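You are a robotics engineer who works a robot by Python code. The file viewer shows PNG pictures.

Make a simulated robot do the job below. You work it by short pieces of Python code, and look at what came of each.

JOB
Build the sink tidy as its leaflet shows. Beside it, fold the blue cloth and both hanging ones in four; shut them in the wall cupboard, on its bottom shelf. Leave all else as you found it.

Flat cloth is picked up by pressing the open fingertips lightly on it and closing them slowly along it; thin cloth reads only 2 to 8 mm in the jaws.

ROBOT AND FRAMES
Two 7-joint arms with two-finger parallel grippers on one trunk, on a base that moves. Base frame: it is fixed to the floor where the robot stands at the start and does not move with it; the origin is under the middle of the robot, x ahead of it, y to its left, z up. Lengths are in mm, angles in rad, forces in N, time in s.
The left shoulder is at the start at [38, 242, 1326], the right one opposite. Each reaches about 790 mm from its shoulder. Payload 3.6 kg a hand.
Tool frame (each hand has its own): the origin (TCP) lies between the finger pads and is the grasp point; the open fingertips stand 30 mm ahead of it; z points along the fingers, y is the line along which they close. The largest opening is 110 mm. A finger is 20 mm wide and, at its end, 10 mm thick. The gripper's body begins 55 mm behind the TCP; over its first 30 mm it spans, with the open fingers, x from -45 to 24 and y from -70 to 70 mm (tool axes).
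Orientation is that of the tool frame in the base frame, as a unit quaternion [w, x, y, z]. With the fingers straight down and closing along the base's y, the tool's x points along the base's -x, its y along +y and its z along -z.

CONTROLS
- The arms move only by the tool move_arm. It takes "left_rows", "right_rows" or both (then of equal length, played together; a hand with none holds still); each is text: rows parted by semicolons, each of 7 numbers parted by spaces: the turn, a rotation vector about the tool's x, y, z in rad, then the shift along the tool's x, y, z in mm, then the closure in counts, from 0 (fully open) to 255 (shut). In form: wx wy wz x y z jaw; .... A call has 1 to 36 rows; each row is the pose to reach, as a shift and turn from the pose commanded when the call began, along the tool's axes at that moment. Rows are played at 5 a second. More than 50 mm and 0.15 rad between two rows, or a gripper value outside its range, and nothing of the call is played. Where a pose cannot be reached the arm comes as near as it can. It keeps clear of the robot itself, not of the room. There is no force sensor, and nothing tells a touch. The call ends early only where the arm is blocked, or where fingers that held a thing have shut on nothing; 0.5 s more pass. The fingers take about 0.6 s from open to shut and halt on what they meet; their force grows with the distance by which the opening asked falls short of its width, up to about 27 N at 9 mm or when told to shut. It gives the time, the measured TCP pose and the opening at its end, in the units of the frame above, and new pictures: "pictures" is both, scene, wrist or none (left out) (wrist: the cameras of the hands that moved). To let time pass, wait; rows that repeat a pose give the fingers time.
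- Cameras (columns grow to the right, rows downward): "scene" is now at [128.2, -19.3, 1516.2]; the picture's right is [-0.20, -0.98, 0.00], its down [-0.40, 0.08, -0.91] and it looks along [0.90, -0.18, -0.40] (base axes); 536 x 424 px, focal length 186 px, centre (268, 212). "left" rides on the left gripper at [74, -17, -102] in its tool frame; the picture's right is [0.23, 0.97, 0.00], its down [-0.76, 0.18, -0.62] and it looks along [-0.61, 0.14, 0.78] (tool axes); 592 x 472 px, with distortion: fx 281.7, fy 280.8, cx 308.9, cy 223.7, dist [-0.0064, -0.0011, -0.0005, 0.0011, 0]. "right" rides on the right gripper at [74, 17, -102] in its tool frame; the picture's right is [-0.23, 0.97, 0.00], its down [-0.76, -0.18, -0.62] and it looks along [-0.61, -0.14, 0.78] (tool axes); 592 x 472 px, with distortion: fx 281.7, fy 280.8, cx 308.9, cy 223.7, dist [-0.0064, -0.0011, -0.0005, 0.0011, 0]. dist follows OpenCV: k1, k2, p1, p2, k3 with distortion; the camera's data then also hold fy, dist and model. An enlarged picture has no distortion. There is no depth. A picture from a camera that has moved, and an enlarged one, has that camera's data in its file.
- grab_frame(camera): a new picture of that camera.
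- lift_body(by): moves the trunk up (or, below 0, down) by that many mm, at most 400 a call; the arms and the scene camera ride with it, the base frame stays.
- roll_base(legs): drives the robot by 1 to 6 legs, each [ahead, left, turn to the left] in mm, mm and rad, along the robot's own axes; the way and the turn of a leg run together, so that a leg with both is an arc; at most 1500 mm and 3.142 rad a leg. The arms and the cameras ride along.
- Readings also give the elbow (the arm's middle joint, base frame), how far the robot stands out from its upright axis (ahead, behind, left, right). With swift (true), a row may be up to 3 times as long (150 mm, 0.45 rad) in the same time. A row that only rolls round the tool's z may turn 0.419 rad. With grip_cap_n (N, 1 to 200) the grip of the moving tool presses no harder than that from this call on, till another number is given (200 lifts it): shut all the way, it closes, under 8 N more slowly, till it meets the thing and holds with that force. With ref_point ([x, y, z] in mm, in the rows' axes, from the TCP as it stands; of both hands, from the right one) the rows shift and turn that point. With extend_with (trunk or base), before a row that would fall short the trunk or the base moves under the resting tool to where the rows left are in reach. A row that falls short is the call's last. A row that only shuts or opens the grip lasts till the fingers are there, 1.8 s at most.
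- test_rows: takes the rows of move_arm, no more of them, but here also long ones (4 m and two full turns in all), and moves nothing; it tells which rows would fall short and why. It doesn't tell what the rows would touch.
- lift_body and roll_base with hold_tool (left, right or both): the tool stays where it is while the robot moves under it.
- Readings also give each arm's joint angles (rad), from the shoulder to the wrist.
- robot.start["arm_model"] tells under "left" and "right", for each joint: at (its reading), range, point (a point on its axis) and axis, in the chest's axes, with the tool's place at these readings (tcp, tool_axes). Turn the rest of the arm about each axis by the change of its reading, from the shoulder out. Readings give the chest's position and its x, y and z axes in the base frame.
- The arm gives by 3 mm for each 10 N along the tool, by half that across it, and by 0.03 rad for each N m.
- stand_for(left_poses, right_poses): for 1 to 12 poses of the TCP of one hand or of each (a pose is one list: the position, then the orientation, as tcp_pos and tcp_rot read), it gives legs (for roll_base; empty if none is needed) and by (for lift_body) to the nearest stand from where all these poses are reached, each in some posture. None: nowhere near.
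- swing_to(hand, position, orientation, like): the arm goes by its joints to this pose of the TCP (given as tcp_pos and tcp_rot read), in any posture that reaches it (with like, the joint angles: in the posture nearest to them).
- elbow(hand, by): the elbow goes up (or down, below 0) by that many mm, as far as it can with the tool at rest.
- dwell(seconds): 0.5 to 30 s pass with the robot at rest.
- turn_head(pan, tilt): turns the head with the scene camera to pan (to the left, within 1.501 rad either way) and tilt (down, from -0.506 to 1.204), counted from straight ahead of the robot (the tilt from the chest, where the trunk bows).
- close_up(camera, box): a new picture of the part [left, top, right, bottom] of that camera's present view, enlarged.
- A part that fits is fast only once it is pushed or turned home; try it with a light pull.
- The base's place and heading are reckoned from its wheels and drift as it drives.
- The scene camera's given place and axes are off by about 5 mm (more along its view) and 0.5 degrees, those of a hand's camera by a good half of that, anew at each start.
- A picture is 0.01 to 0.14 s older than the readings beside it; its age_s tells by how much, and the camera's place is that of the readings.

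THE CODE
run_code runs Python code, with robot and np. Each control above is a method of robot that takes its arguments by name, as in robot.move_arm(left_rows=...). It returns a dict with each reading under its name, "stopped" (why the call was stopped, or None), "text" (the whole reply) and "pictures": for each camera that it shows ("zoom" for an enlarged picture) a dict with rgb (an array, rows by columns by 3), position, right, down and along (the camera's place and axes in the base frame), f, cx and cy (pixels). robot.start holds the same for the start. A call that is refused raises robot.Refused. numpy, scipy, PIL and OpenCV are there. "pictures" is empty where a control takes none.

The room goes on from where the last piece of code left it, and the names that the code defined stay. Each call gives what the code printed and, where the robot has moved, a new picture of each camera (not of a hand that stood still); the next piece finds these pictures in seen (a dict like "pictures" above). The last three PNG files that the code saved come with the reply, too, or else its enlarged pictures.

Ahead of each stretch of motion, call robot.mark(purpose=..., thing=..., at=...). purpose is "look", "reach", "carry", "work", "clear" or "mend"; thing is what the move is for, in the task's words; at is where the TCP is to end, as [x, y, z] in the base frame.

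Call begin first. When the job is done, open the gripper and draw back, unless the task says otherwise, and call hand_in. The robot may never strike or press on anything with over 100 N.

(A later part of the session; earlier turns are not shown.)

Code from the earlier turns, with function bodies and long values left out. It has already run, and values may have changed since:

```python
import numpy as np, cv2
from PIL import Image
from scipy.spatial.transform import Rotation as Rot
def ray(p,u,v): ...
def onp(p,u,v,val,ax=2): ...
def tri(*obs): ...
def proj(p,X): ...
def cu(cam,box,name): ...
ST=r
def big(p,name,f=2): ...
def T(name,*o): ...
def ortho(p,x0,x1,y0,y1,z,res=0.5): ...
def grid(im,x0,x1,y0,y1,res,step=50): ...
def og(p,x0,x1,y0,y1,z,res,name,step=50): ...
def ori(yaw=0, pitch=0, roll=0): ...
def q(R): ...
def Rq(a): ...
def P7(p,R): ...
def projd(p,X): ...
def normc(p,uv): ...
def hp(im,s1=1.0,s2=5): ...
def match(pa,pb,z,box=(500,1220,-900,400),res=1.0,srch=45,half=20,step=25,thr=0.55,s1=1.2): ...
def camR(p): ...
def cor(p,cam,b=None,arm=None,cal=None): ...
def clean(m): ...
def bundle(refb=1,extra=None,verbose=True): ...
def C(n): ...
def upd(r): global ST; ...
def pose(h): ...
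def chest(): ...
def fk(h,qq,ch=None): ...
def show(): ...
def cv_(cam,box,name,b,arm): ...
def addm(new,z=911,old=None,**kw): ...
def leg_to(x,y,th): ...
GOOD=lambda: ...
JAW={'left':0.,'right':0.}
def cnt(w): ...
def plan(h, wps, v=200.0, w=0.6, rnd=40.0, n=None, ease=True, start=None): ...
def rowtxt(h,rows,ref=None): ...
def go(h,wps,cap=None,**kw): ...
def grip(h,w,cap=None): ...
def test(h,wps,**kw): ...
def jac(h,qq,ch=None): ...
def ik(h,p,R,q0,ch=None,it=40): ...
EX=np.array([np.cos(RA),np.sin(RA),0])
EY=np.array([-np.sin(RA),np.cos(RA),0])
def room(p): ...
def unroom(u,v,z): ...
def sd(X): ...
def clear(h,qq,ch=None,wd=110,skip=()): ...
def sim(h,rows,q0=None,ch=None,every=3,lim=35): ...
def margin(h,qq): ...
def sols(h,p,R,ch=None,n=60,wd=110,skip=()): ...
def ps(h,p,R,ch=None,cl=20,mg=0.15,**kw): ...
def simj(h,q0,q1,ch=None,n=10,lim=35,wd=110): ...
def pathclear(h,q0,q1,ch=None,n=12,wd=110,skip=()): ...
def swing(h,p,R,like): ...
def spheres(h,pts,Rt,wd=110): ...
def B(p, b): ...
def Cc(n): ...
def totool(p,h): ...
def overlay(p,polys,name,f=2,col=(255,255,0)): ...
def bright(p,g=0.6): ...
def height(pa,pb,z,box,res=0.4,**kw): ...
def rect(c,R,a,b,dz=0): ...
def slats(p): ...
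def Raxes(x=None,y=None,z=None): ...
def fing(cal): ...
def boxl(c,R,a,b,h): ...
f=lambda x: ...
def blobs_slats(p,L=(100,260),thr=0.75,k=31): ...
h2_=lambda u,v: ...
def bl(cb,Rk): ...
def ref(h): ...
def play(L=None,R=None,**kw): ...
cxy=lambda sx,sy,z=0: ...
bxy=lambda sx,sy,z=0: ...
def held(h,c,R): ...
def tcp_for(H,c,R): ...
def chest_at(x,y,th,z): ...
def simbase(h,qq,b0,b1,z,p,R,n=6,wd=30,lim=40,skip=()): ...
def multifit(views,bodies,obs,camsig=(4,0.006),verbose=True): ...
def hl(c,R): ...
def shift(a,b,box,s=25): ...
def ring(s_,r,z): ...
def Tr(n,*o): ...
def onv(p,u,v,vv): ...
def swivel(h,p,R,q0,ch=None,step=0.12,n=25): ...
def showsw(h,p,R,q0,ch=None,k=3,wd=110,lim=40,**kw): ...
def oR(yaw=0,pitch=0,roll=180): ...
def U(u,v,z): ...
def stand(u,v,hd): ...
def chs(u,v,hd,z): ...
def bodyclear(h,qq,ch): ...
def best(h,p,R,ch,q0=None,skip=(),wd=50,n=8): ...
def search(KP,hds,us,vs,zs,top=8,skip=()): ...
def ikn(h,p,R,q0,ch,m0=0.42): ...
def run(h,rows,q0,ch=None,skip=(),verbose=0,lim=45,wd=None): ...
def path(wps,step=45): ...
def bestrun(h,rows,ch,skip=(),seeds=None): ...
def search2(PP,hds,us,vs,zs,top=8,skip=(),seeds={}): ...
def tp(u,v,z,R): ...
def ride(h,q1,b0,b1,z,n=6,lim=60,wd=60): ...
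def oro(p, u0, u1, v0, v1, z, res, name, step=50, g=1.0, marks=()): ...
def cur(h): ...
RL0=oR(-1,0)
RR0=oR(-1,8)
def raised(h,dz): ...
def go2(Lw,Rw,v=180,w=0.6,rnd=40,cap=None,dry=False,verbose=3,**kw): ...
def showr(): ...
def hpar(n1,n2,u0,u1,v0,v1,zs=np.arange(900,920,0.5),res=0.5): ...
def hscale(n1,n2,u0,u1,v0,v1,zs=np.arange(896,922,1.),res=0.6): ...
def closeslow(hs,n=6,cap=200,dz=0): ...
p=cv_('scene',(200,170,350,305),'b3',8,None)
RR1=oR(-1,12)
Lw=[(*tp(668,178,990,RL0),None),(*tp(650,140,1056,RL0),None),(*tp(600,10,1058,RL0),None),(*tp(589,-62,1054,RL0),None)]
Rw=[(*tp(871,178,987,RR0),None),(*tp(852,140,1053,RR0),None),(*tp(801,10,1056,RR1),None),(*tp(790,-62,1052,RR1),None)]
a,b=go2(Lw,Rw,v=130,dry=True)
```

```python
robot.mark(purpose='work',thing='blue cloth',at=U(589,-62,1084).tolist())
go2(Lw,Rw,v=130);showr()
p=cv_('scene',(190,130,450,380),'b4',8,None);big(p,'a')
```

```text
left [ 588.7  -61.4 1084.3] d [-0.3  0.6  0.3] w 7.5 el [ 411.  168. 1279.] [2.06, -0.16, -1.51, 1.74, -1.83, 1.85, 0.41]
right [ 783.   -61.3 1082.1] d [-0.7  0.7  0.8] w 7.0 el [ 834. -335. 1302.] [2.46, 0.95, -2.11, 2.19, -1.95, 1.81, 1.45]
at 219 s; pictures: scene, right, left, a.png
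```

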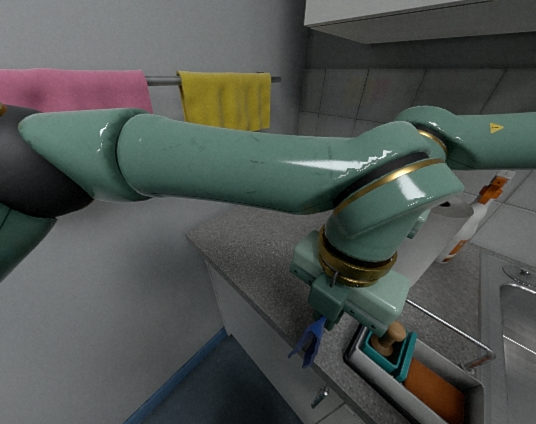

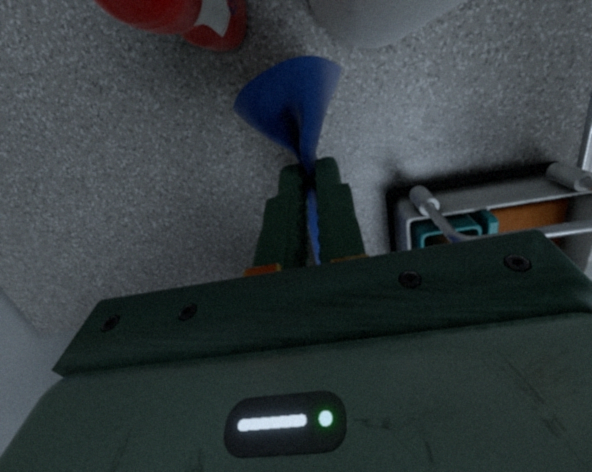

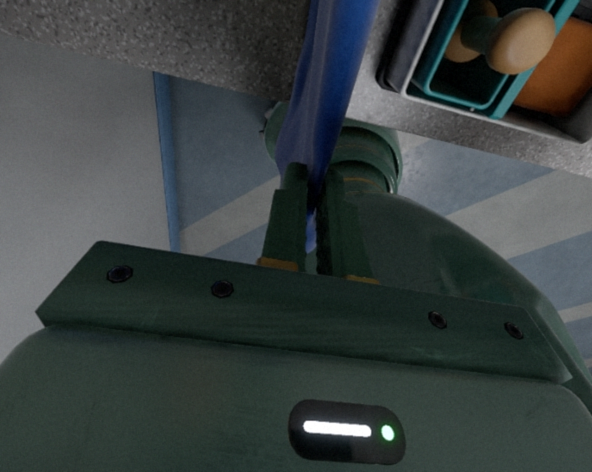

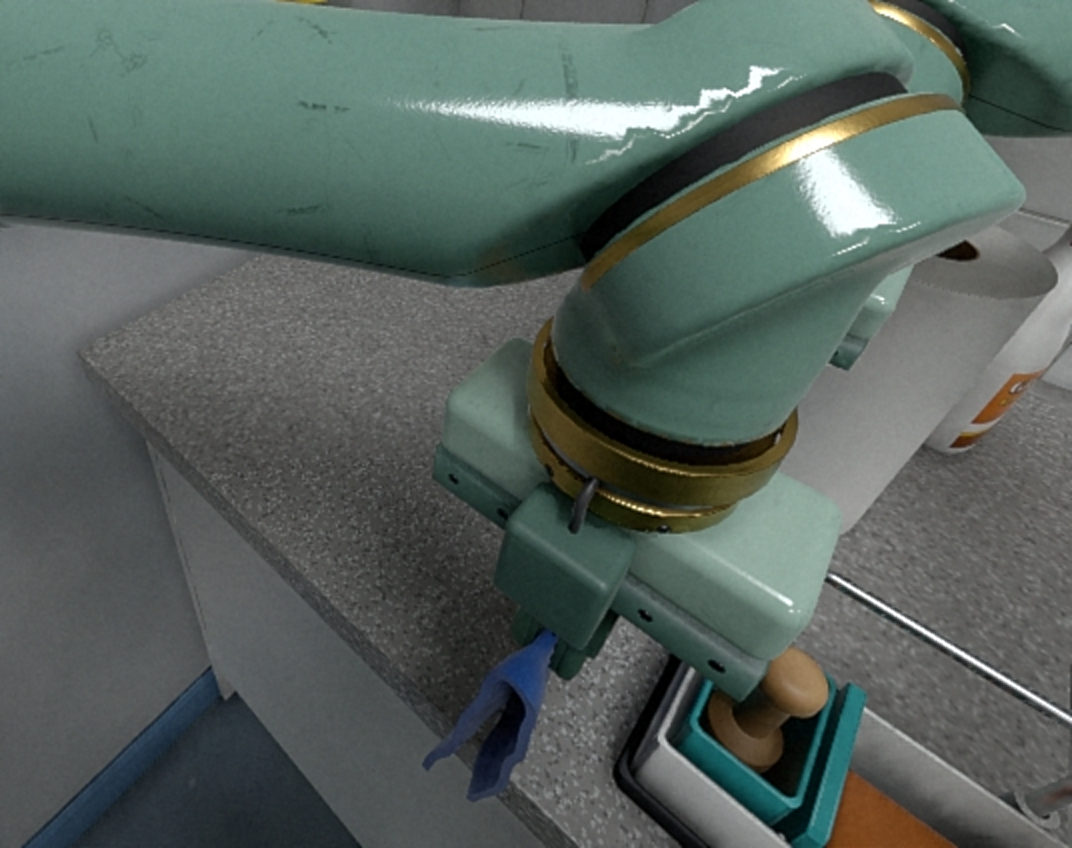

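```python
def rx(a,R): return Rot.from_rotvec(EX*np.radians(a))*R
prof=[(-42,1028,0),(0,996,-8),(42,958,-18),(68,930,-26),(80,923,-30)]
Lw=[(*tp(589,v,z,rx(a,RL0)),None) for v,z,a in prof];Rw=[(*tp(790.5,v,z-2,rx(a,RR1)),None) for v,z,a in prof]
a,b=go2(Lw,Rw,v=100,dry=True,verbose=2)
```

```text
l 0 [ 589.  -59. 1080.] el [ 408.  166. 1289.] [2.1, -0.16, -1.55, 1.74, -1.76, 1.77, 0.42] {'lim': (39, '')}
l 2 [ 589.  -38. 1056.] el [ 404.  186. 1265.] [2.01, -0.1, -1.58, 1.77, -1.84, 1.77, 0.4] {}
l 4 [ 589.   -7. 1033.] el [ 385.  218. 1228.] [1.89, 0.01, -1.57, 1.79, -1.89, 1.75, 0.33] {}
l 6 [ 589.   23. 1010.] el [ 362.  242. 1199.] [1.79, 0.11, -1.58, 1.78, -1.86, 1.69, 0.23] {'pink': (38, 'upper')}
l 8 [589.  52. 985.] el [ 340.  259. 1171.] [1.7, 0.2, -1.59, 1.73, -1.82, 1.63, 0.1] {'pink': (29, 'upper')}
l 10 [589.  80. 959.] el [ 320.  268. 1143.] [1.61, 0.27, -1.58, 1.64, -1.75, 1.6, -0.07] {'pink': (36, 'upper')}
l 12 [589.  95. 949.] el [ 312.  271. 1131.] [1.57, 0.3, -1.57, 1.57, -1.7, 1.6, -0.18] {'pink': (43, 'upper')}
(29, 'pink:upper', 8)
r 0 [ 784.  -59. 1078.] el [ 835. -331. 1301.] [2.44, 0.94, -2.11, 2.18, -1.96, 1.81, 1.46] {'roll': (41, 'cam')}
r 2 [ 784.  -38. 1053.] el [ 838. -303. 1295.] [2.35, 0.87, -2.11, 2.13, -1.97, 1.74, 1.51] {'roll': (28, 'cam')}
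r 4 [ 784.   -7. 1031.] el [ 833. -251. 1294.] [2.26, 0.72, -2.12, 1.98, -1.95, 1.75, 1.49] {'bneck': (34, 'cam')}
r 6 [ 784.   23. 1007.] el [ 821. -200. 1286.] [2.18, 0.56, -2.14, 1.79, -1.91, 1.77, 1.43] {'bneck': (32, 'cam'), 'bsh': (35, 'cam')}
r 8 [784.  52. 982.] el [ 805. -152. 1263.] [2.07, 0.41, -2.14, 1.58, -1.92, 1.86, 1.31] {}
r 10 [784.  80. 956.] el [ 780. -106. 1232.] [1.95, 0.25, -2.15, 1.31, -1.96, 2.0, 1.13] {}
r 12 [784.  95. 946.] el [ 760.  -81. 1211.] [1.88, 0.15, -2.15, 1.12, -2.02, 2.12, 0.98] {'counter': (43, 'body')}
(28, 'roll:cam', 2)
at 219 s; pictures: none, as the robot has not moved
```

```python
robot.mark(purpose='work',thing='blue cloth',at=U(589,95,949).tolist())
go2(Lw,Rw,v=100);showr()
p=cv_('scene',(190,170,410,380),'b5',8,None);big(p,'a')
```

```text
left [587.9  95.8 949.4] d [-1.   0.9  0.4] w 6.4 el [ 311.  271. 1137.] [1.59, 0.3, -1.6, 1.57, -1.67, 1.58, -0.18]
right [783.7  95.8 947. ] d [-0.4  1.1  0.6] w 6.6 el [ 748.  -75. 1230.] [1.95, 0.1, -2.3, 1.12, -1.82, 1.99, 1.02]
at 223 s; pictures: scene, right, left, a.png
```

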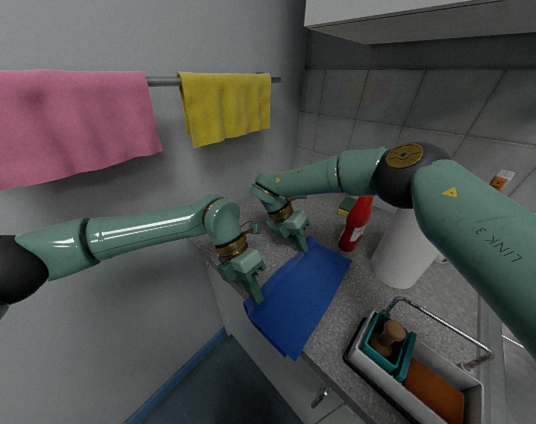

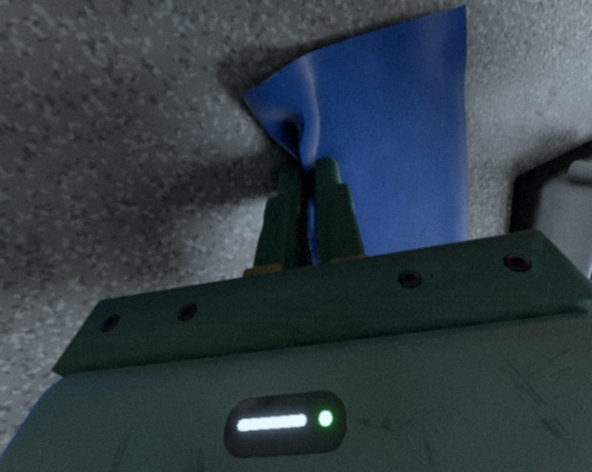

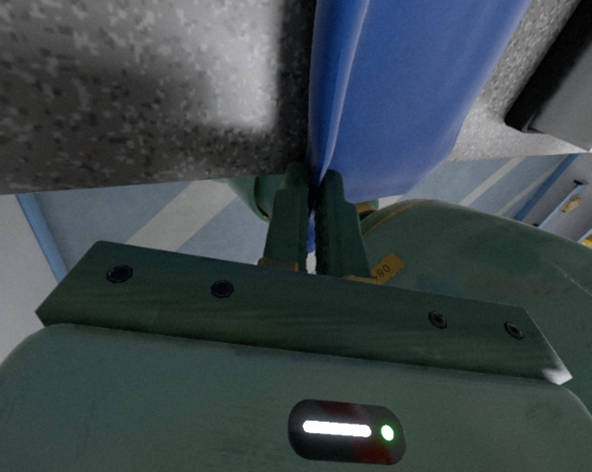

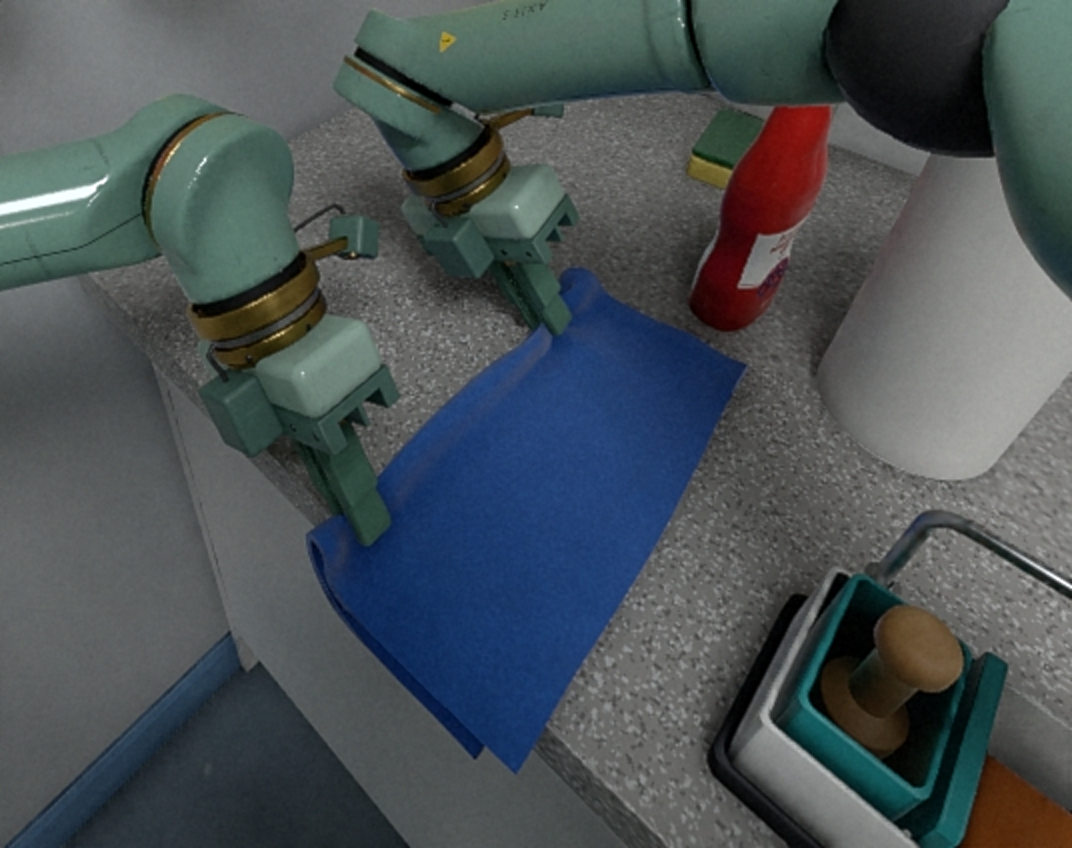

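```python
Lw=[(*tp(589,83,929,rx(-30,RL0)),26,40),(*tp(589,112,965,rx(-25,RL0)),40),(*tp(600,135,1000,rx(-10,RL0)),60)]
Rw=[(*tp(790.5,83,927,rx(-30,RR1)),26,40),(*tp(790.5,112,963,rx(-25,RR1)),40),(*tp(790,135,1020,rx(-10,RR1)),60)]
robot.mark(purpose='clear',thing='blue cloth',at=U(600,140,1030).tolist())
go2(Lw,Rw,v=120,rnd=10);showr()
p=cv_('scene',(190,170,410,380),'b6',8,None);big(p,'a');im=oro(Cc('b6'),500,920,-150,200,918,0.5,'b',g=1.4)
```

```text
left [ 598.6  141.  1029.3] d [-1.3  0.9 -0.2] w 58.3 el [ 323.  264. 1226.] [1.89, 0.26, -1.66, 1.58, -1.79, 1.74, -0.14]
right [ 783.5  141.1 1048.4] d [-0.1  0.9 -0.5] w 58.3 el [ 764. -110. 1285.] [2.13, 0.22, -2.09, 1.23, -1.83, 1.88, 1.16]
at 225 s; pictures: scene, right, left, a.png, b.png
```

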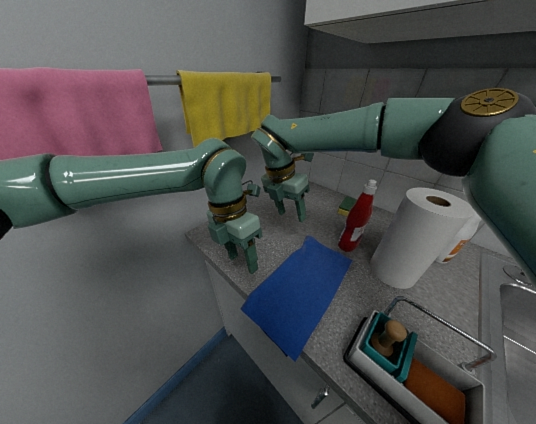

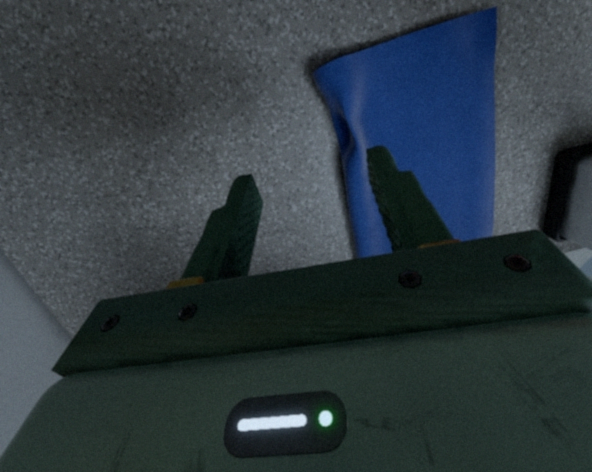

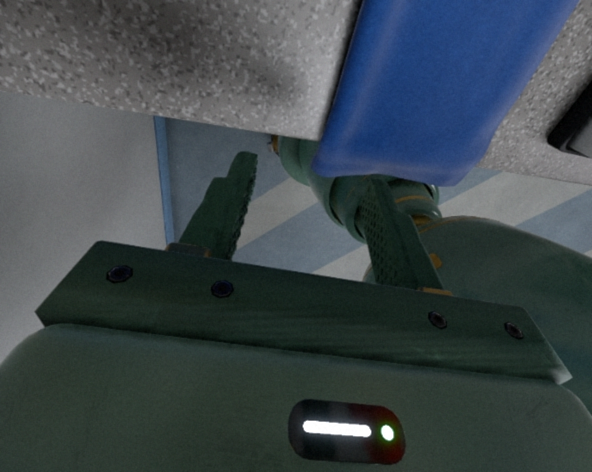

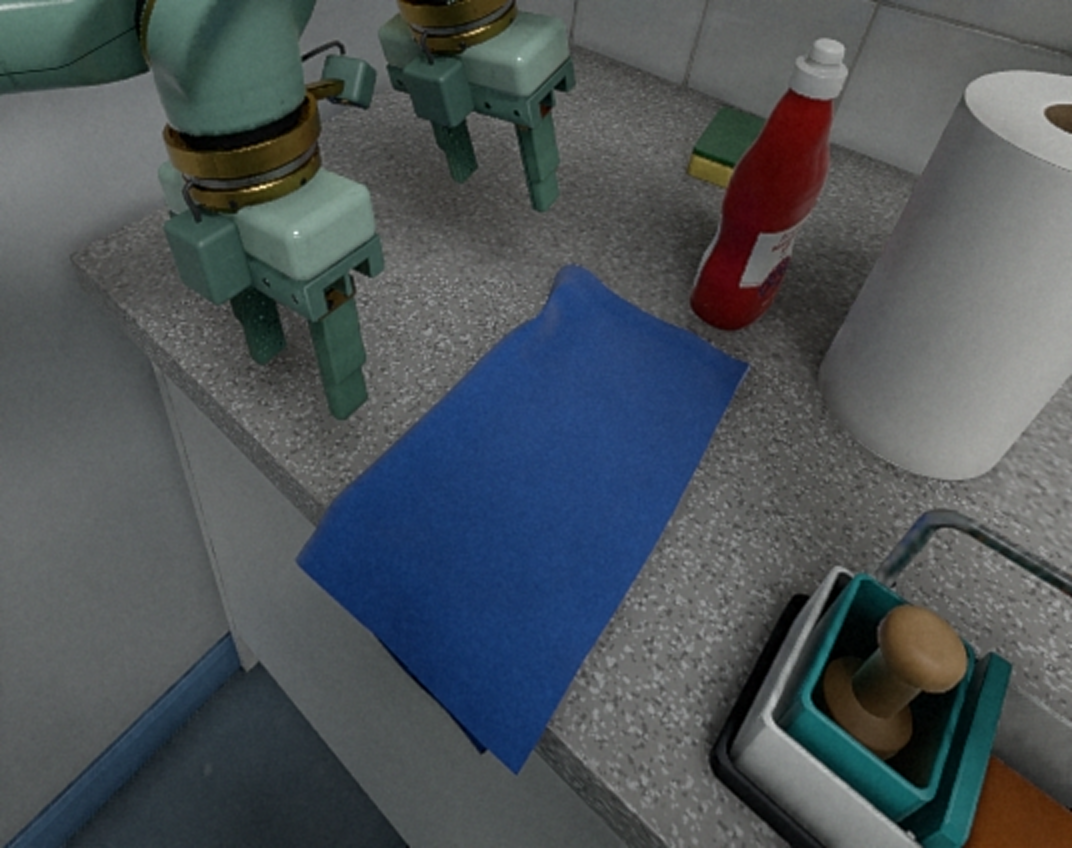

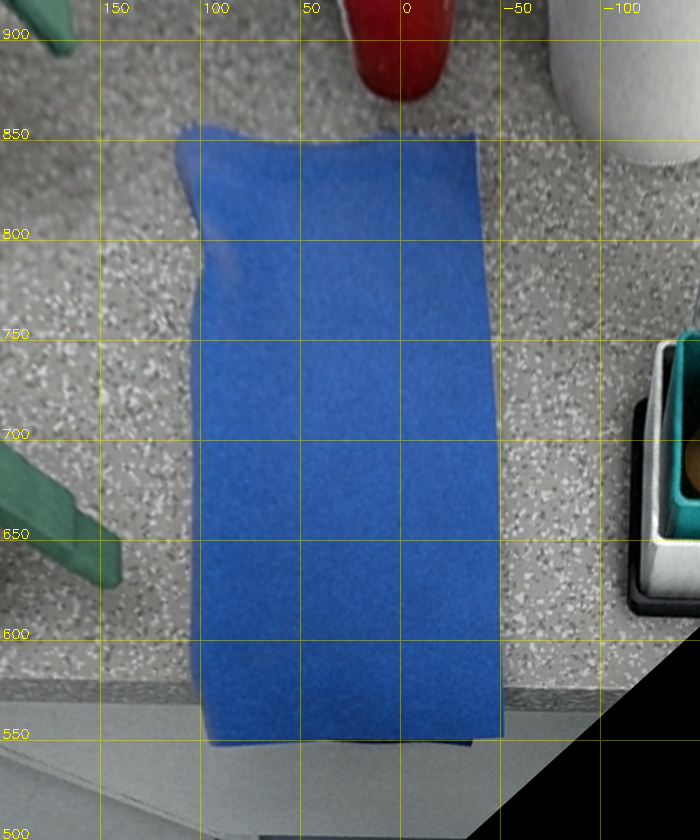

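```python
RF=oR(90,0)
def ry(a,R): return Rot.from_rotvec(EY*np.radians(a))*R   # a<0: fingers point to +u, wrist toward the robot
print(ry(-30,RF).apply([0,0,1])@EX)
Lw=[(*tp(630,110,1000,oR(35,0)),66),(*tp(699,28,965,RF),66)]
Rw=[(*tp(770,20,1110,oR(10,12)),50),(*tp(700,-220,1130,oR(30,10)),45)]
a,b=go2(Lw,Rw,v=200,w=0.7,dry=True,verbose=2)
def armgap(a,b,ch=None,qa=None,qb=None):
    Qa=run('left',a,ST['left_joint angles'] if qa is None else qa,ch)[1];Qb=run('right',b,ST['right_joint angles'] if qb is None else qb,ch)[1];o=[]
    for x,y,ra,rb in zip(Qa,Qb,a,b):
        pa,Ra,_=jac('left',x,ch);pb,Rb,_=jac('right',y,ch);Sa,Na=spheres('left',pa,Ra,110*(1-ra[2]/255));Sb,Nb=spheres('right',pb,Rb,110*(1-rb[2]/255))
        D=np.linalg.norm(Sa[:,None,:3]-Sb[None,:,:3],axis=2)-Sa[:,3:4]-Sb[:,3][None];i,j=np.unravel_index(D.argmin(),D.shape);o.append((round(D.min()),Na[i],Nb[j]))
    print([x[0] for x in o],min(o));return Qa,Qb
Qa,Qb=armgap(a,b)
PL=path([tp(699,28,965,RF),tp(699,28,915,RF),tp(699,28,1055,RF),tp(680,28,1028,RF),tp(640,28,995,ry(-8,RF)),tp(580,28,935,ry(-30,RF))]);print(run('left',PL,Qa[-1],verbose=3)[0])
```

```text
0.49999999999999994
l 0 [ 602.  139. 1030.] el [ 327.  263. 1226.] [1.89, 0.24, -1.66, 1.57, -1.79, 1.75, -0.11] {'pink': (17, 'upper')}
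l 2 [ 612.  128. 1030.] el [ 341.  253. 1230.] [1.9, 0.19, -1.66, 1.57, -1.85, 1.75, 0.17] {'pink': (27, 'upper')}
l 4 [ 626.  114. 1029.] el [ 360.  238. 1234.] [1.92, 0.11, -1.67, 1.54, -1.91, 1.78, 0.47] {'pink': (42, 'upper')}
l 6 [ 642.   96. 1024.] el [ 381.  221. 1230.] [1.9, 0.02, -1.67, 1.48, -1.95, 1.81, 0.75] {}
l 8 [ 661.   74. 1015.] el [ 402.  205. 1203.] [1.81, -0.06, -1.59, 1.4, -2.09, 1.9, 0.99] {}
l 10 [ 680.   51. 1005.] el [ 422.  182. 1191.] [1.77, -0.16, -1.57, 1.31, -2.14, 1.92, 1.26] {'lim': (39, '')}
l 12 [697.  31. 996.] el [ 438.  160. 1182.] [1.74, -0.25, -1.56, 1.21, -2.19, 1.93, 1.48] {'lim': (21, '')}
l 13 [699.  28. 995.] el [ 440.  157. 1184.] [1.75, -0.26, -1.57, 1.2, -2.17, 1.91, 1.51] {'lim': (19, '')}
(17, 'pink:upper', 0)
r 0 [ 783.  134. 1053.] el [ 770. -118. 1289.] [2.14, 0.25, -2.08, 1.28, -1.83, 1.87, 1.17] {}
r 2 [ 775.   89. 1087.] el [ 794. -174. 1316.] [2.26, 0.44, -2.04, 1.58, -1.84, 1.84, 1.24] {}
r 4 [ 766.   34. 1126.] el [ 811. -244. 1334.] [2.4, 0.64, -2.0, 1.85, -1.83, 1.83, 1.24] {'cupboard': (34, 'upper'), 'dhandle': (44, 'upper')}
r 6 [ 750.  -29. 1143.] el [ 818. -307. 1335.] [2.52, 0.82, -1.99, 2.09, -1.82, 1.87, 1.2] {'cupboard': (33, 'upper')}
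r 8 [ 732.  -95. 1149.] el [ 828. -364. 1306.] [2.54, 1.03, -1.86, 2.31, -1.86, 2.04, 1.09] {'lim': (31, '')}
r 10 [ 713. -161. 1154.] el [ 827. -416. 1270.] [2.54, 1.23, -1.67, 2.48, -1.86, 2.24, 0.92] {'lim': (-4, '')}
r 11 [ 704. -194. 1157.] el [ 828. -429. 1248.] [2.41, 1.31, -1.45, 2.48, -1.9, 2.44, 0.73] {'lim': (-4, ''), 'reach': (-99, '')}
r 12 [ 698. -215. 1159.] el [ 836. -424. 1219.] [1.98, 1.33, -0.92, 2.48, -2.08, 2.76, 0.5] {'lim': (-4, ''), 'reach': (-99, '')}
r 13 [ 695. -223. 1160.] el [ 833. -430. 1217.] [1.97, 1.35, -0.89, 2.48, -2.08, 2.79, 0.45] {'lim': (-4, ''), 'reach': (-99, '')}
(-99, 'reach:', 11)
[18, 13, 8, 28, 33, 23, 27, 41, 58, 75, 96, 115, 130, 136] (8, 'cam', 'body')
l 0 [699.  28. 995.] el [ 440.  157. 1180.] [1.73, -0.26, -1.56, 1.2, -2.19, 1.93, 1.51] {'lim': (19, '')}
l 3 [699.  28. 980.] el [ 440.  157. 1174.] [1.72, -0.26, -1.59, 1.2, -2.18, 1.89, 1.53] {'lim': (19, '')}
l 6 [ 699.   28. 1085.] el [ 435.  145. 1256.] [2.0, -0.27, -1.58, 1.13, -1.94, 1.97, 1.44] {'lim': (16, '')}
l 9 [ 636.   28. 1025.] el [ 390.  216. 1217.] [1.85, -0.01, -1.58, 1.7, -2.08, 1.74, 1.85] {}
l 12 [565.  28. 961.] el [ 320.  271. 1173.] [1.73, 0.28, -1.77, 2.28, -2.61, 1.44, 2.41] {'pink': (17, 'upper'), 'lim': (37, '')}
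(16, 'lim:', 6)
at 225 s; pictures: none, as the robot has not moved
```

```python
Lw=[(*tp(640,255,1000,oR(10,15)),50)]
Rw=[(*tp(770,90,1015,oR(35,8)),66),(*tp(699,28,965,RF),66)]
a,b=go2(Lw,Rw,v=200,w=0.7,dry=True,verbose=3);Qa,Qb=armgap(a,b)
PR=path([tp(699,28,965,RF),tp(699,28,915,RF),tp(699,28,1055,RF),tp(680,28,1028,RF),tp(640,28,995,ry(-8,RF)),tp(580,28,935,ry(-30,RF))]);print(run('right',PR,Qb[-1],verbose=2)[0])
_=armgap([a[-1]]*len(PR),PR,qa=Qa[-1],qb=Qb[-1])
```

```text
l 0 [ 600.  141. 1030.] el [ 325.  264. 1226.] [1.89, 0.25, -1.66, 1.57, -1.79, 1.74, -0.15] {'pink': (16, 'upper')}
l 3 [ 605.  159. 1029.] el [ 319.  267. 1226.] [1.89, 0.27, -1.67, 1.56, -1.82, 1.72, -0.14] {'pink': (13, 'upper')}
l 5 [ 612.  183. 1029.] el [ 312.  271. 1226.] [1.89, 0.3, -1.67, 1.54, -1.86, 1.67, -0.12] {'pink': (9, 'upper')}
l 6 [ 616.  197. 1029.] el [ 308.  273. 1225.] [1.89, 0.31, -1.67, 1.53, -1.88, 1.65, -0.1] {'pink': (8, 'upper')}
l 7 [ 620.  211. 1029.] el [ 305.  275. 1224.] [1.89, 0.32, -1.67, 1.52, -1.9, 1.62, -0.09] {'pink': (6, 'upper')}
l 8 [ 624.  224. 1029.] el [ 302.  276. 1223.] [1.89, 0.33, -1.67, 1.51, -1.93, 1.6, -0.08] {'pink': (5, 'upper')}
l 9 [ 627.  234. 1029.] el [ 300.  277. 1222.] [1.88, 0.34, -1.68, 1.5, -1.94, 1.58, -0.06] {'pink': (4, 'upper')}
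l 10 [ 629.  243. 1029.] el [ 298.  278. 1221.] [1.88, 0.35, -1.68, 1.49, -1.96, 1.56, -0.05] {'pink': (4, 'upper')}
l 11 [ 631.  249. 1029.] el [ 297.  279. 1220.] [1.88, 0.35, -1.68, 1.48, -1.97, 1.55, -0.05] {'pink': (4, 'upper')}
l 12 [ 632.  252. 1029.] el [ 297.  279. 1219.] [1.88, 0.35, -1.68, 1.47, -1.98, 1.54, -0.04] {'pink': (4, 'upper'), 'yellow': (43, 'cam')}
l 13 [ 632.  254. 1029.] el [ 297.  279. 1219.] [1.87, 0.35, -1.68, 1.47, -1.98, 1.54, -0.04] {'pink': (3, 'upper'), 'yellow': (42, 'cam')}
(3, 'pink:upper', 13)
r 0 [ 783.  138. 1049.] el [ 769. -115. 1286.] [2.13, 0.25, -2.08, 1.27, -1.83, 1.86, 1.15] {}
r 3 [ 773.  108. 1046.] el [ 804. -168. 1289.] [2.16, 0.45, -2.02, 1.58, -1.84, 1.68, 1.03] {}
r 6 [ 755.   78. 1036.] el [ 825. -206. 1281.] [2.16, 0.59, -1.99, 1.79, -1.83, 1.56, 0.78] {}
r 9 [ 727.   53. 1016.] el [ 830. -215. 1276.] [2.15, 0.62, -2.01, 1.92, -1.8, 1.52, 0.47] {}
r 12 [701.  30. 997.] el [ 832. -215. 1271.] [2.13, 0.63, -2.03, 2.01, -1.79, 1.48, 0.2] {}
r 13 [699.  28. 995.] el [ 831. -215. 1271.] [2.13, 0.63, -2.03, 2.02, -1.79, 1.48, 0.17] {}
(62, 'roll:fore', 12)
[17, 21, 13, 21, 42, 51, 53, 61, 66, 78, 94, 88, 80, 78] (13, 'cam', 'body')
r 0 [699.  28. 995.] el [ 831. -215. 1271.] [2.13, 0.63, -2.03, 2.02, -1.79, 1.48, 0.17] {}
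r 2 [699.  28. 945.] el [ 835. -203. 1244.] [2.03, 0.61, -2.08, 2.01, -1.87, 1.39, 0.25] {'roll': (31, 'fore')}
r 4 [ 699.   28. 1015.] el [ 829. -219. 1282.] [2.17, 0.63, -2.01, 2.02, -1.75, 1.52, 0.14] {}
r 6 [ 699.   28. 1085.] el [ 818. -233. 1316.] [2.31, 0.63, -1.96, 1.97, -1.64, 1.66, 0.02] {}
r 8 [ 658.   28. 1041.] el [ 810. -197. 1308.] [2.24, 0.53, -1.97, 2.08, -1.74, 1.57, 0.28] {}
r 10 [ 612.   28. 1003.] el [ 768. -132. 1313.] [2.22, 0.28, -2.01, 2.15, -1.9, 1.58, 0.6] {}
r 12 [565.  28. 961.] el [ 694.  -55. 1289.] [2.14, -0.06, -2.04, 2.1, -2.08, 1.77, 0.83] {}
(31, 'roll:fore', 2)
[78, 79, 85, 78, 81, 93, 112, 87, 66, 52, 42, 45, 68] (42, 'body', 'cam')
at 225 s; pictures: none, as the robot has not moved
```

```python
Lw=[(*tp(620,185,965,oR(5,0)),55),(*tp(690,265,965,oR(20,5)),50)]
a,b=go2(Lw,Rw,v=200,w=0.7,dry=True,verbose=4);Qa,Qb=armgap(a,b)
_=armgap([a[-1]]*len(PR),PR,qa=Qa[-1],qb=Qb[-1])
```

```text
l 0 [ 601.  142. 1028.] el [ 326.  263. 1226.] [1.89, 0.25, -1.67, 1.57, -1.79, 1.75, -0.15] {'pink': (17, 'upper')}
l 4 [ 616.  175. 1004.] el [ 338.  256. 1224.] [1.89, 0.2, -1.75, 1.48, -1.88, 1.72, -0.11] {'pink': (24, 'upper')}
l 8 [657. 228. 995.] el [ 361.  242. 1213.] [1.86, 0.12, -1.77, 1.19, -1.91, 1.69, -0.12] {'pink': (38, 'upper')}
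l 12 [686. 263. 995.] el [ 384.  223. 1204.] [1.83, 0.02, -1.77, 0.91, -1.91, 1.68, -0.18] {'pink': (44, 'fore'), 'yellow': (28, 'fore')}
l 13 [688. 264. 995.] el [ 385.  222. 1203.] [1.83, 0.01, -1.77, 0.9, -1.9, 1.68, -0.18] {'pink': (43, 'fore'), 'yellow': (26, 'fore')}
(17, 'pink:upper', 0)
r 0 [ 783.  138. 1049.] el [ 769. -115. 1286.] [2.13, 0.25, -2.08, 1.27, -1.83, 1.86, 1.15] {}
r 4 [ 768.   97. 1044.] el [ 814. -185. 1286.] [2.16, 0.52, -2.0, 1.67, -1.84, 1.62, 0.97] {}
r 8 [ 737.   61. 1023.] el [ 829. -213. 1277.] [2.15, 0.62, -2.0, 1.88, -1.81, 1.53, 0.58] {}
r 12 [701.  30. 997.] el [ 832. -215. 1271.] [2.13, 0.63, -2.03, 2.01, -1.79, 1.48, 0.2] {}
r 13 [699.  28. 995.] el [ 831. -215. 1271.] [2.13, 0.63, -2.03, 2.02, -1.79, 1.48, 0.17] {}
(62, 'roll:fore', 12)
[17, 16, 3, 7, 24, 40, 41, 41, 53, 70, 73, 67, 67, 66] (3, 'cam', 'body')
[66, 58, 56, 60, 75, 79, 78, 74, 74, 73, 78, 88, 95] (56, 'body', 'cam')
at 225 s; pictures: none, as the robot has not moved
```

```python
Lw=[(*tp(600,190,965,oR(8,0)),55),(*tp(688,260,962,oR(20,5)),50)]
a,b=go2(Lw,Rw,v=200,w=0.7,dry=True,verbose=0);Qa,Qb=armgap(a,b)
robot.mark(purpose='reach',thing='blue cloth',at=U(699,28,945).tolist())
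play(L=a,R=b);showr()
p=cv_('right',(0,0,592,330),'br4',8,None);im=oro(Cc('br4'),500,900,-100,150,917,0.5,'a',g=1.4)
```

```text
(15, 'pink:upper', 3)
(62, 'roll:fore', 12)
[18, 18, 9, 16, 38, 53, 51, 49, 54, 69, 74, 65, 64, 64] (9, 'cam', 'body')
left [684.1 260.2 991.9] d [-1.3  1.2  0. ] w 52.1 el [ 382.  226. 1204.] [1.83, 0.03, -1.77, 0.94, -1.91, 1.67, -0.16]
right [699.2  28.9 994.7] d [ 0.2  0.9 -0.3] w 65.1 el [ 833. -215. 1268.] [2.12, 0.63, -2.01, 2.02, -1.8, 1.49, 0.17]
at 228 s; pictures: scene, right, left, a.png
```

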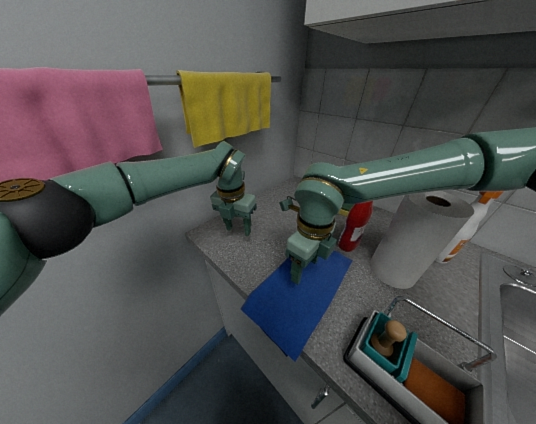

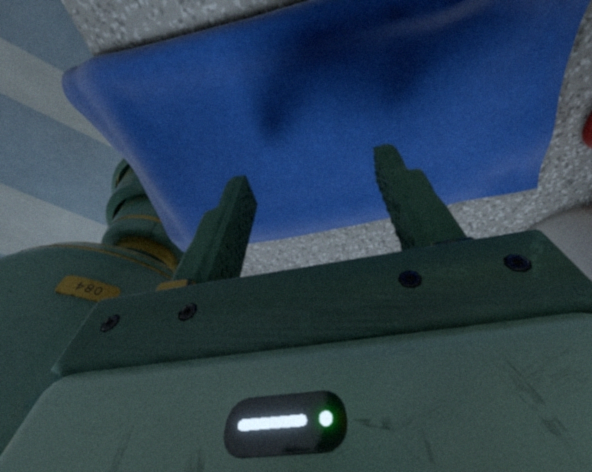

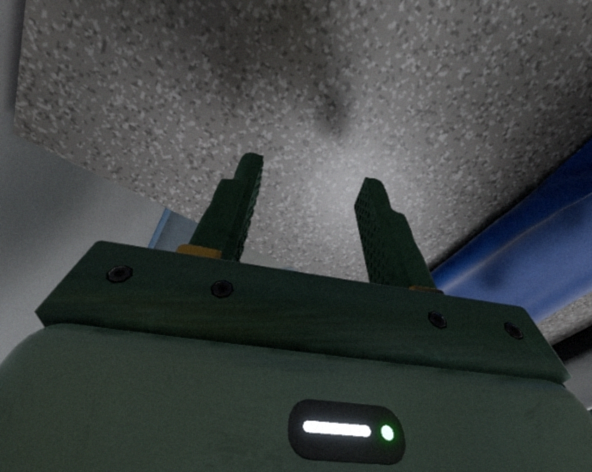

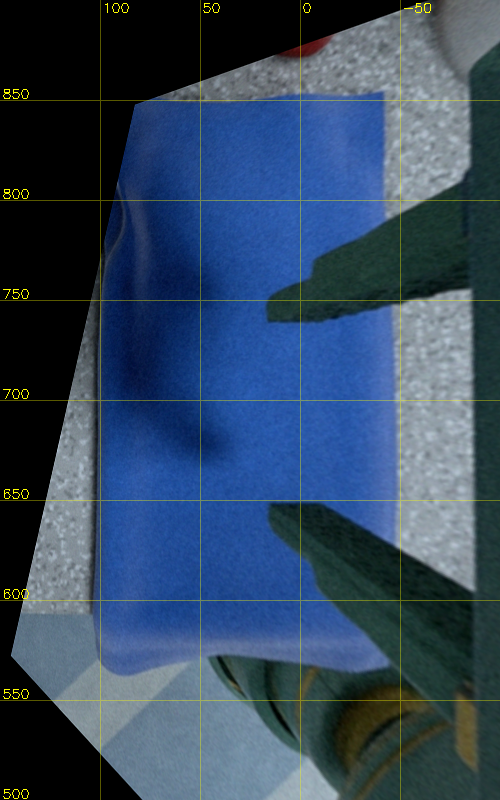

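```python
robot.mark(purpose='reach',thing='blue cloth',at=U(703,29,945).tolist())
go('right',[(*tp(703,29,930,RF),None,100),(*tp(703,29,912.5,RF),None,45)],rnd=10);showr()
closeslow(['right'],n=7);showr()
p=cv_('scene',(220,200,380,370),'b7',8,None);big(p,'a')
p=cv_('left',(400,100,592,330),'bl7',8,None);Image.fromarray(np.clip(cv2.resize(p['rgb'],None,fx=2,fy=2)*1.5,0,255).astype('u1')).save('b.png')
```

```text
left [683.9 259.7 992.1] d [-1.6  0.7  0.2] w 52.1 el [ 381.  224. 1205.] [1.82, 0.03, -1.77, 0.94, -1.91, 1.67, -0.15]
right [702.6  29.2 944.5] d [-0.3  0.2  2. ] w 65.1 el [ 835. -204. 1243.] [2.02, 0.61, -2.07, 2.0, -1.87, 1.39, 0.23]
left [683.8 259.6 992.2] d [-1.7  0.7  0.3] w 52.1 el [ 381.  224. 1205.] [1.83, 0.03, -1.77, 0.94, -1.91, 1.67, -0.15]
right [702.5  29.2 944.7] d [-0.4  0.2  2.2] w 8.8 el [ 835. -204. 1244.] [2.02, 0.61, -2.08, 2.0, -1.88, 1.39, 0.24]
at 233 s; pictures: scene, right, a.png, b.png
```

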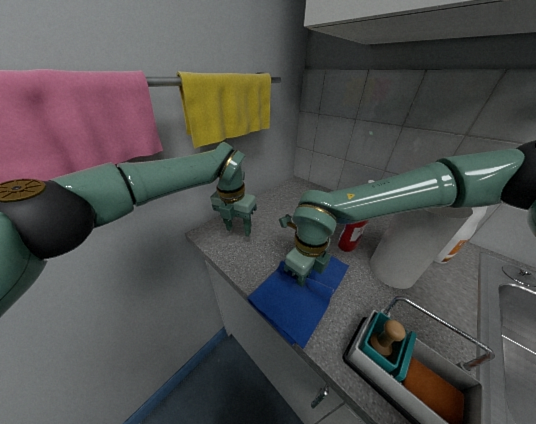

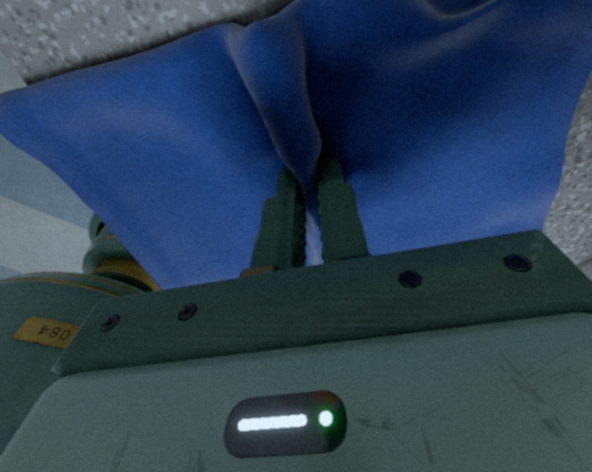

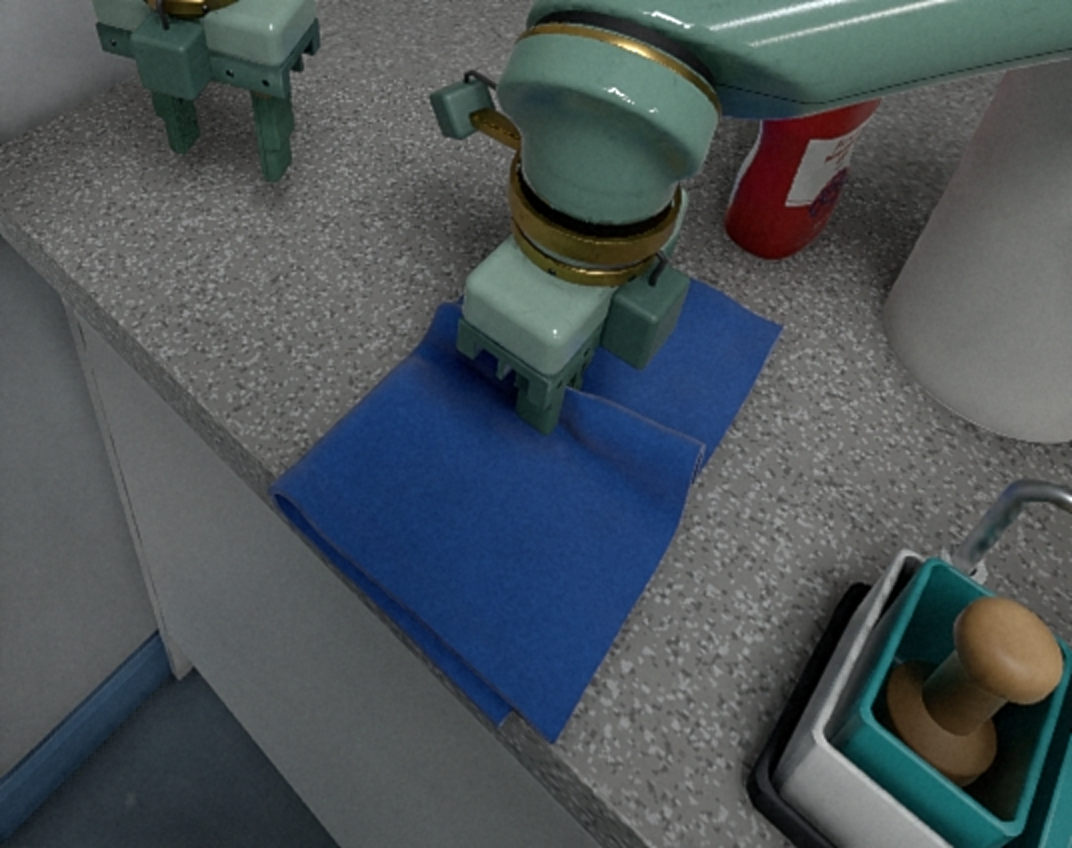

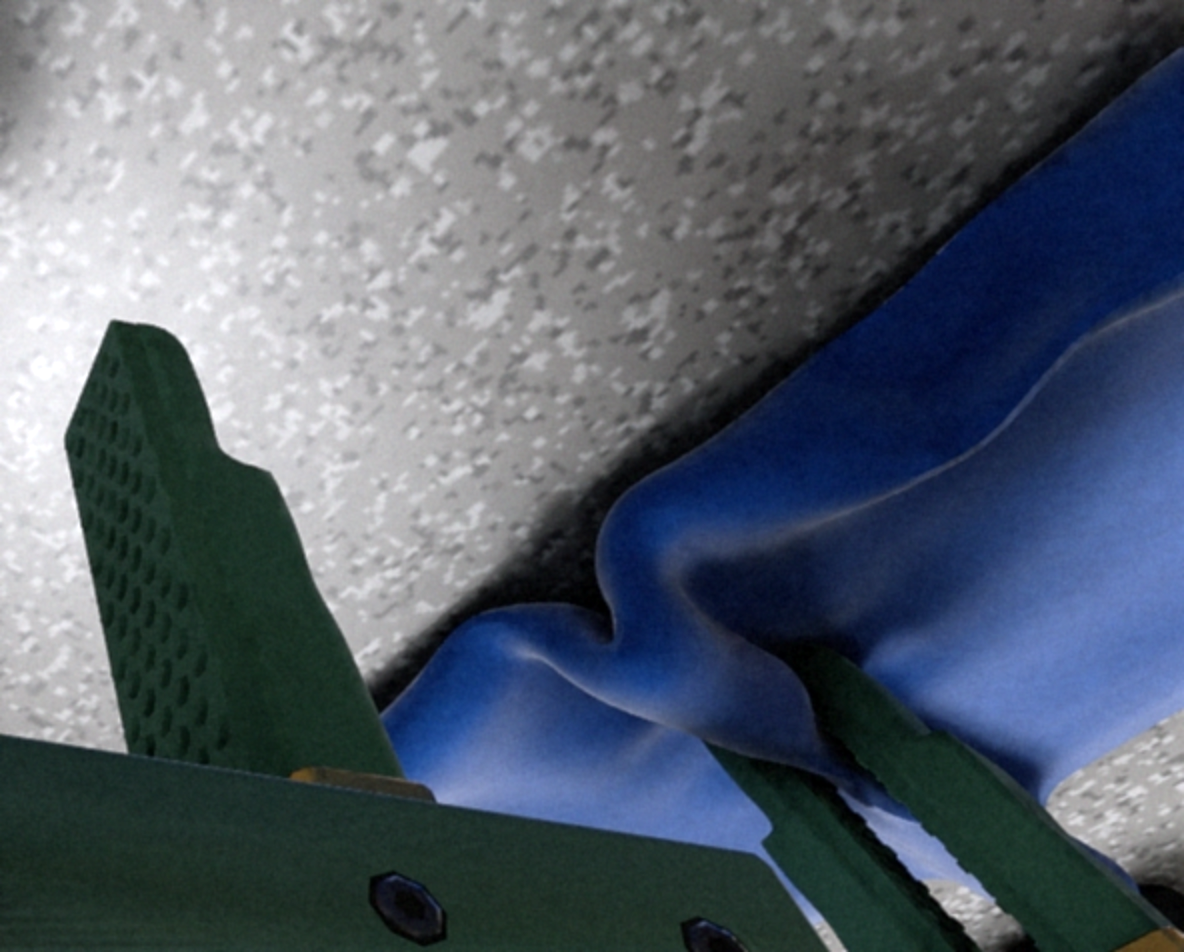

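```python
p=cv_('scene',(305,275,355,315),'b8',8,None);Image.fromarray(np.clip(cv2.resize(p['rgb'],None,fx=2,fy=2,interpolation=cv2.INTER_CUBIC)*1.8,0,255).astype('u1')).save('a.png')
im=oro(Cc('b7'),500,920,-150,200,915,0.5,'b',g=1.6)
```

```text
at 233 s; pictures: a.png, b.png
```

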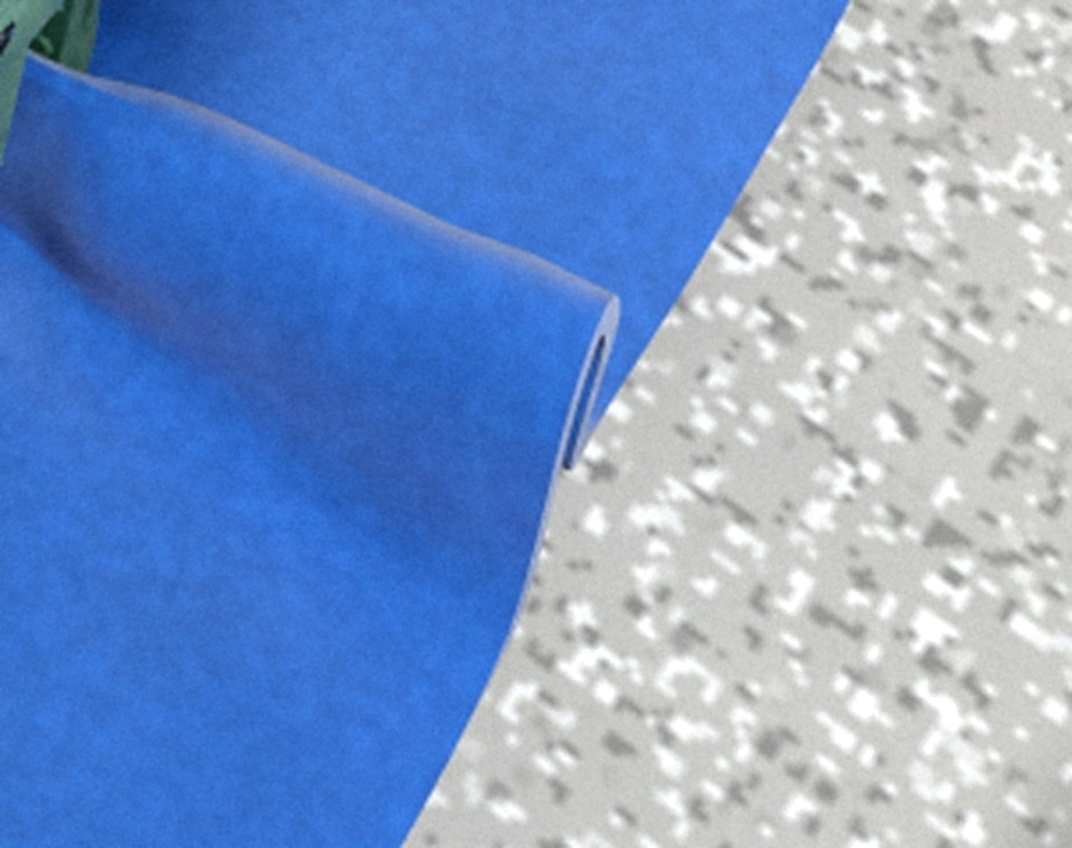

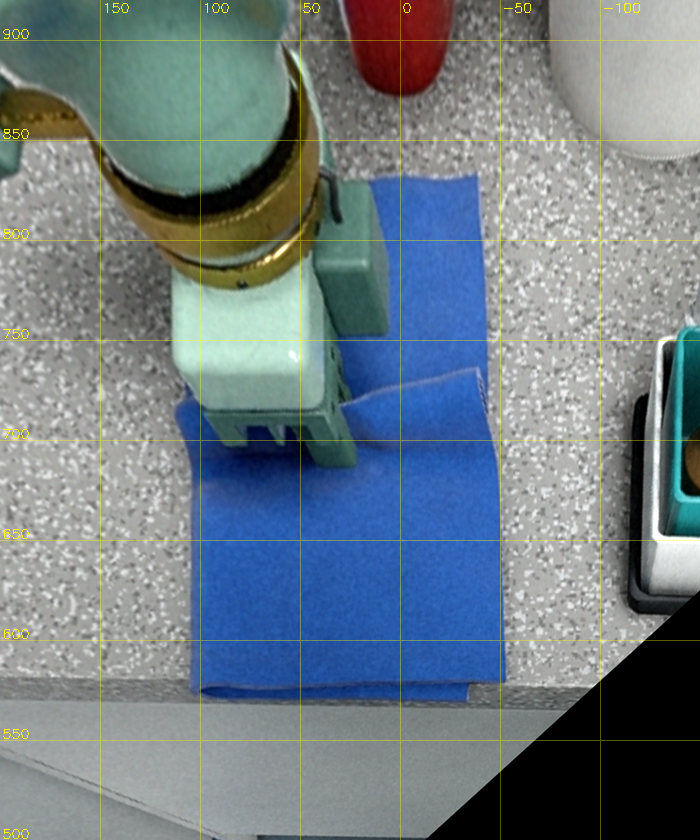

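```python
robot.mark(purpose='work',thing='blue cloth',at=U(703,29,1085).tolist())
go('right',[(*tp(703,29,968,RF),None)],v=90);showr()
p=cv_('scene',(220,200,380,370),'b9',8,None);bright_=lambda p,n,g=1.5:Image.fromarray(np.clip(cv2.resize(p['rgb'],None,fx=2,fy=2,interpolation=cv2.INTER_CUBIC)*float(g),0,255).astype('u1')).save(n+'.png')
bright_(p,'a')
p=cv_('left',(400,100,592,330),'bl9',8,None);bright_(p,'b')
```

```text
left [684.1 260.1 992. ] d [-1.3  1.1  0.1] w 52.1 el [ 381.  224. 1205.] [1.83, 0.03, -1.77, 0.94, -1.91, 1.67, -0.15]
right [703.4  29.3 998.2] d [0.5 0.2 0.2] w 8.6 el [ 832. -217. 1272.] [2.13, 0.63, -2.02, 2.01, -1.79, 1.49, 0.16]
at 234 s; pictures: scene, right, a.png, b.png
```

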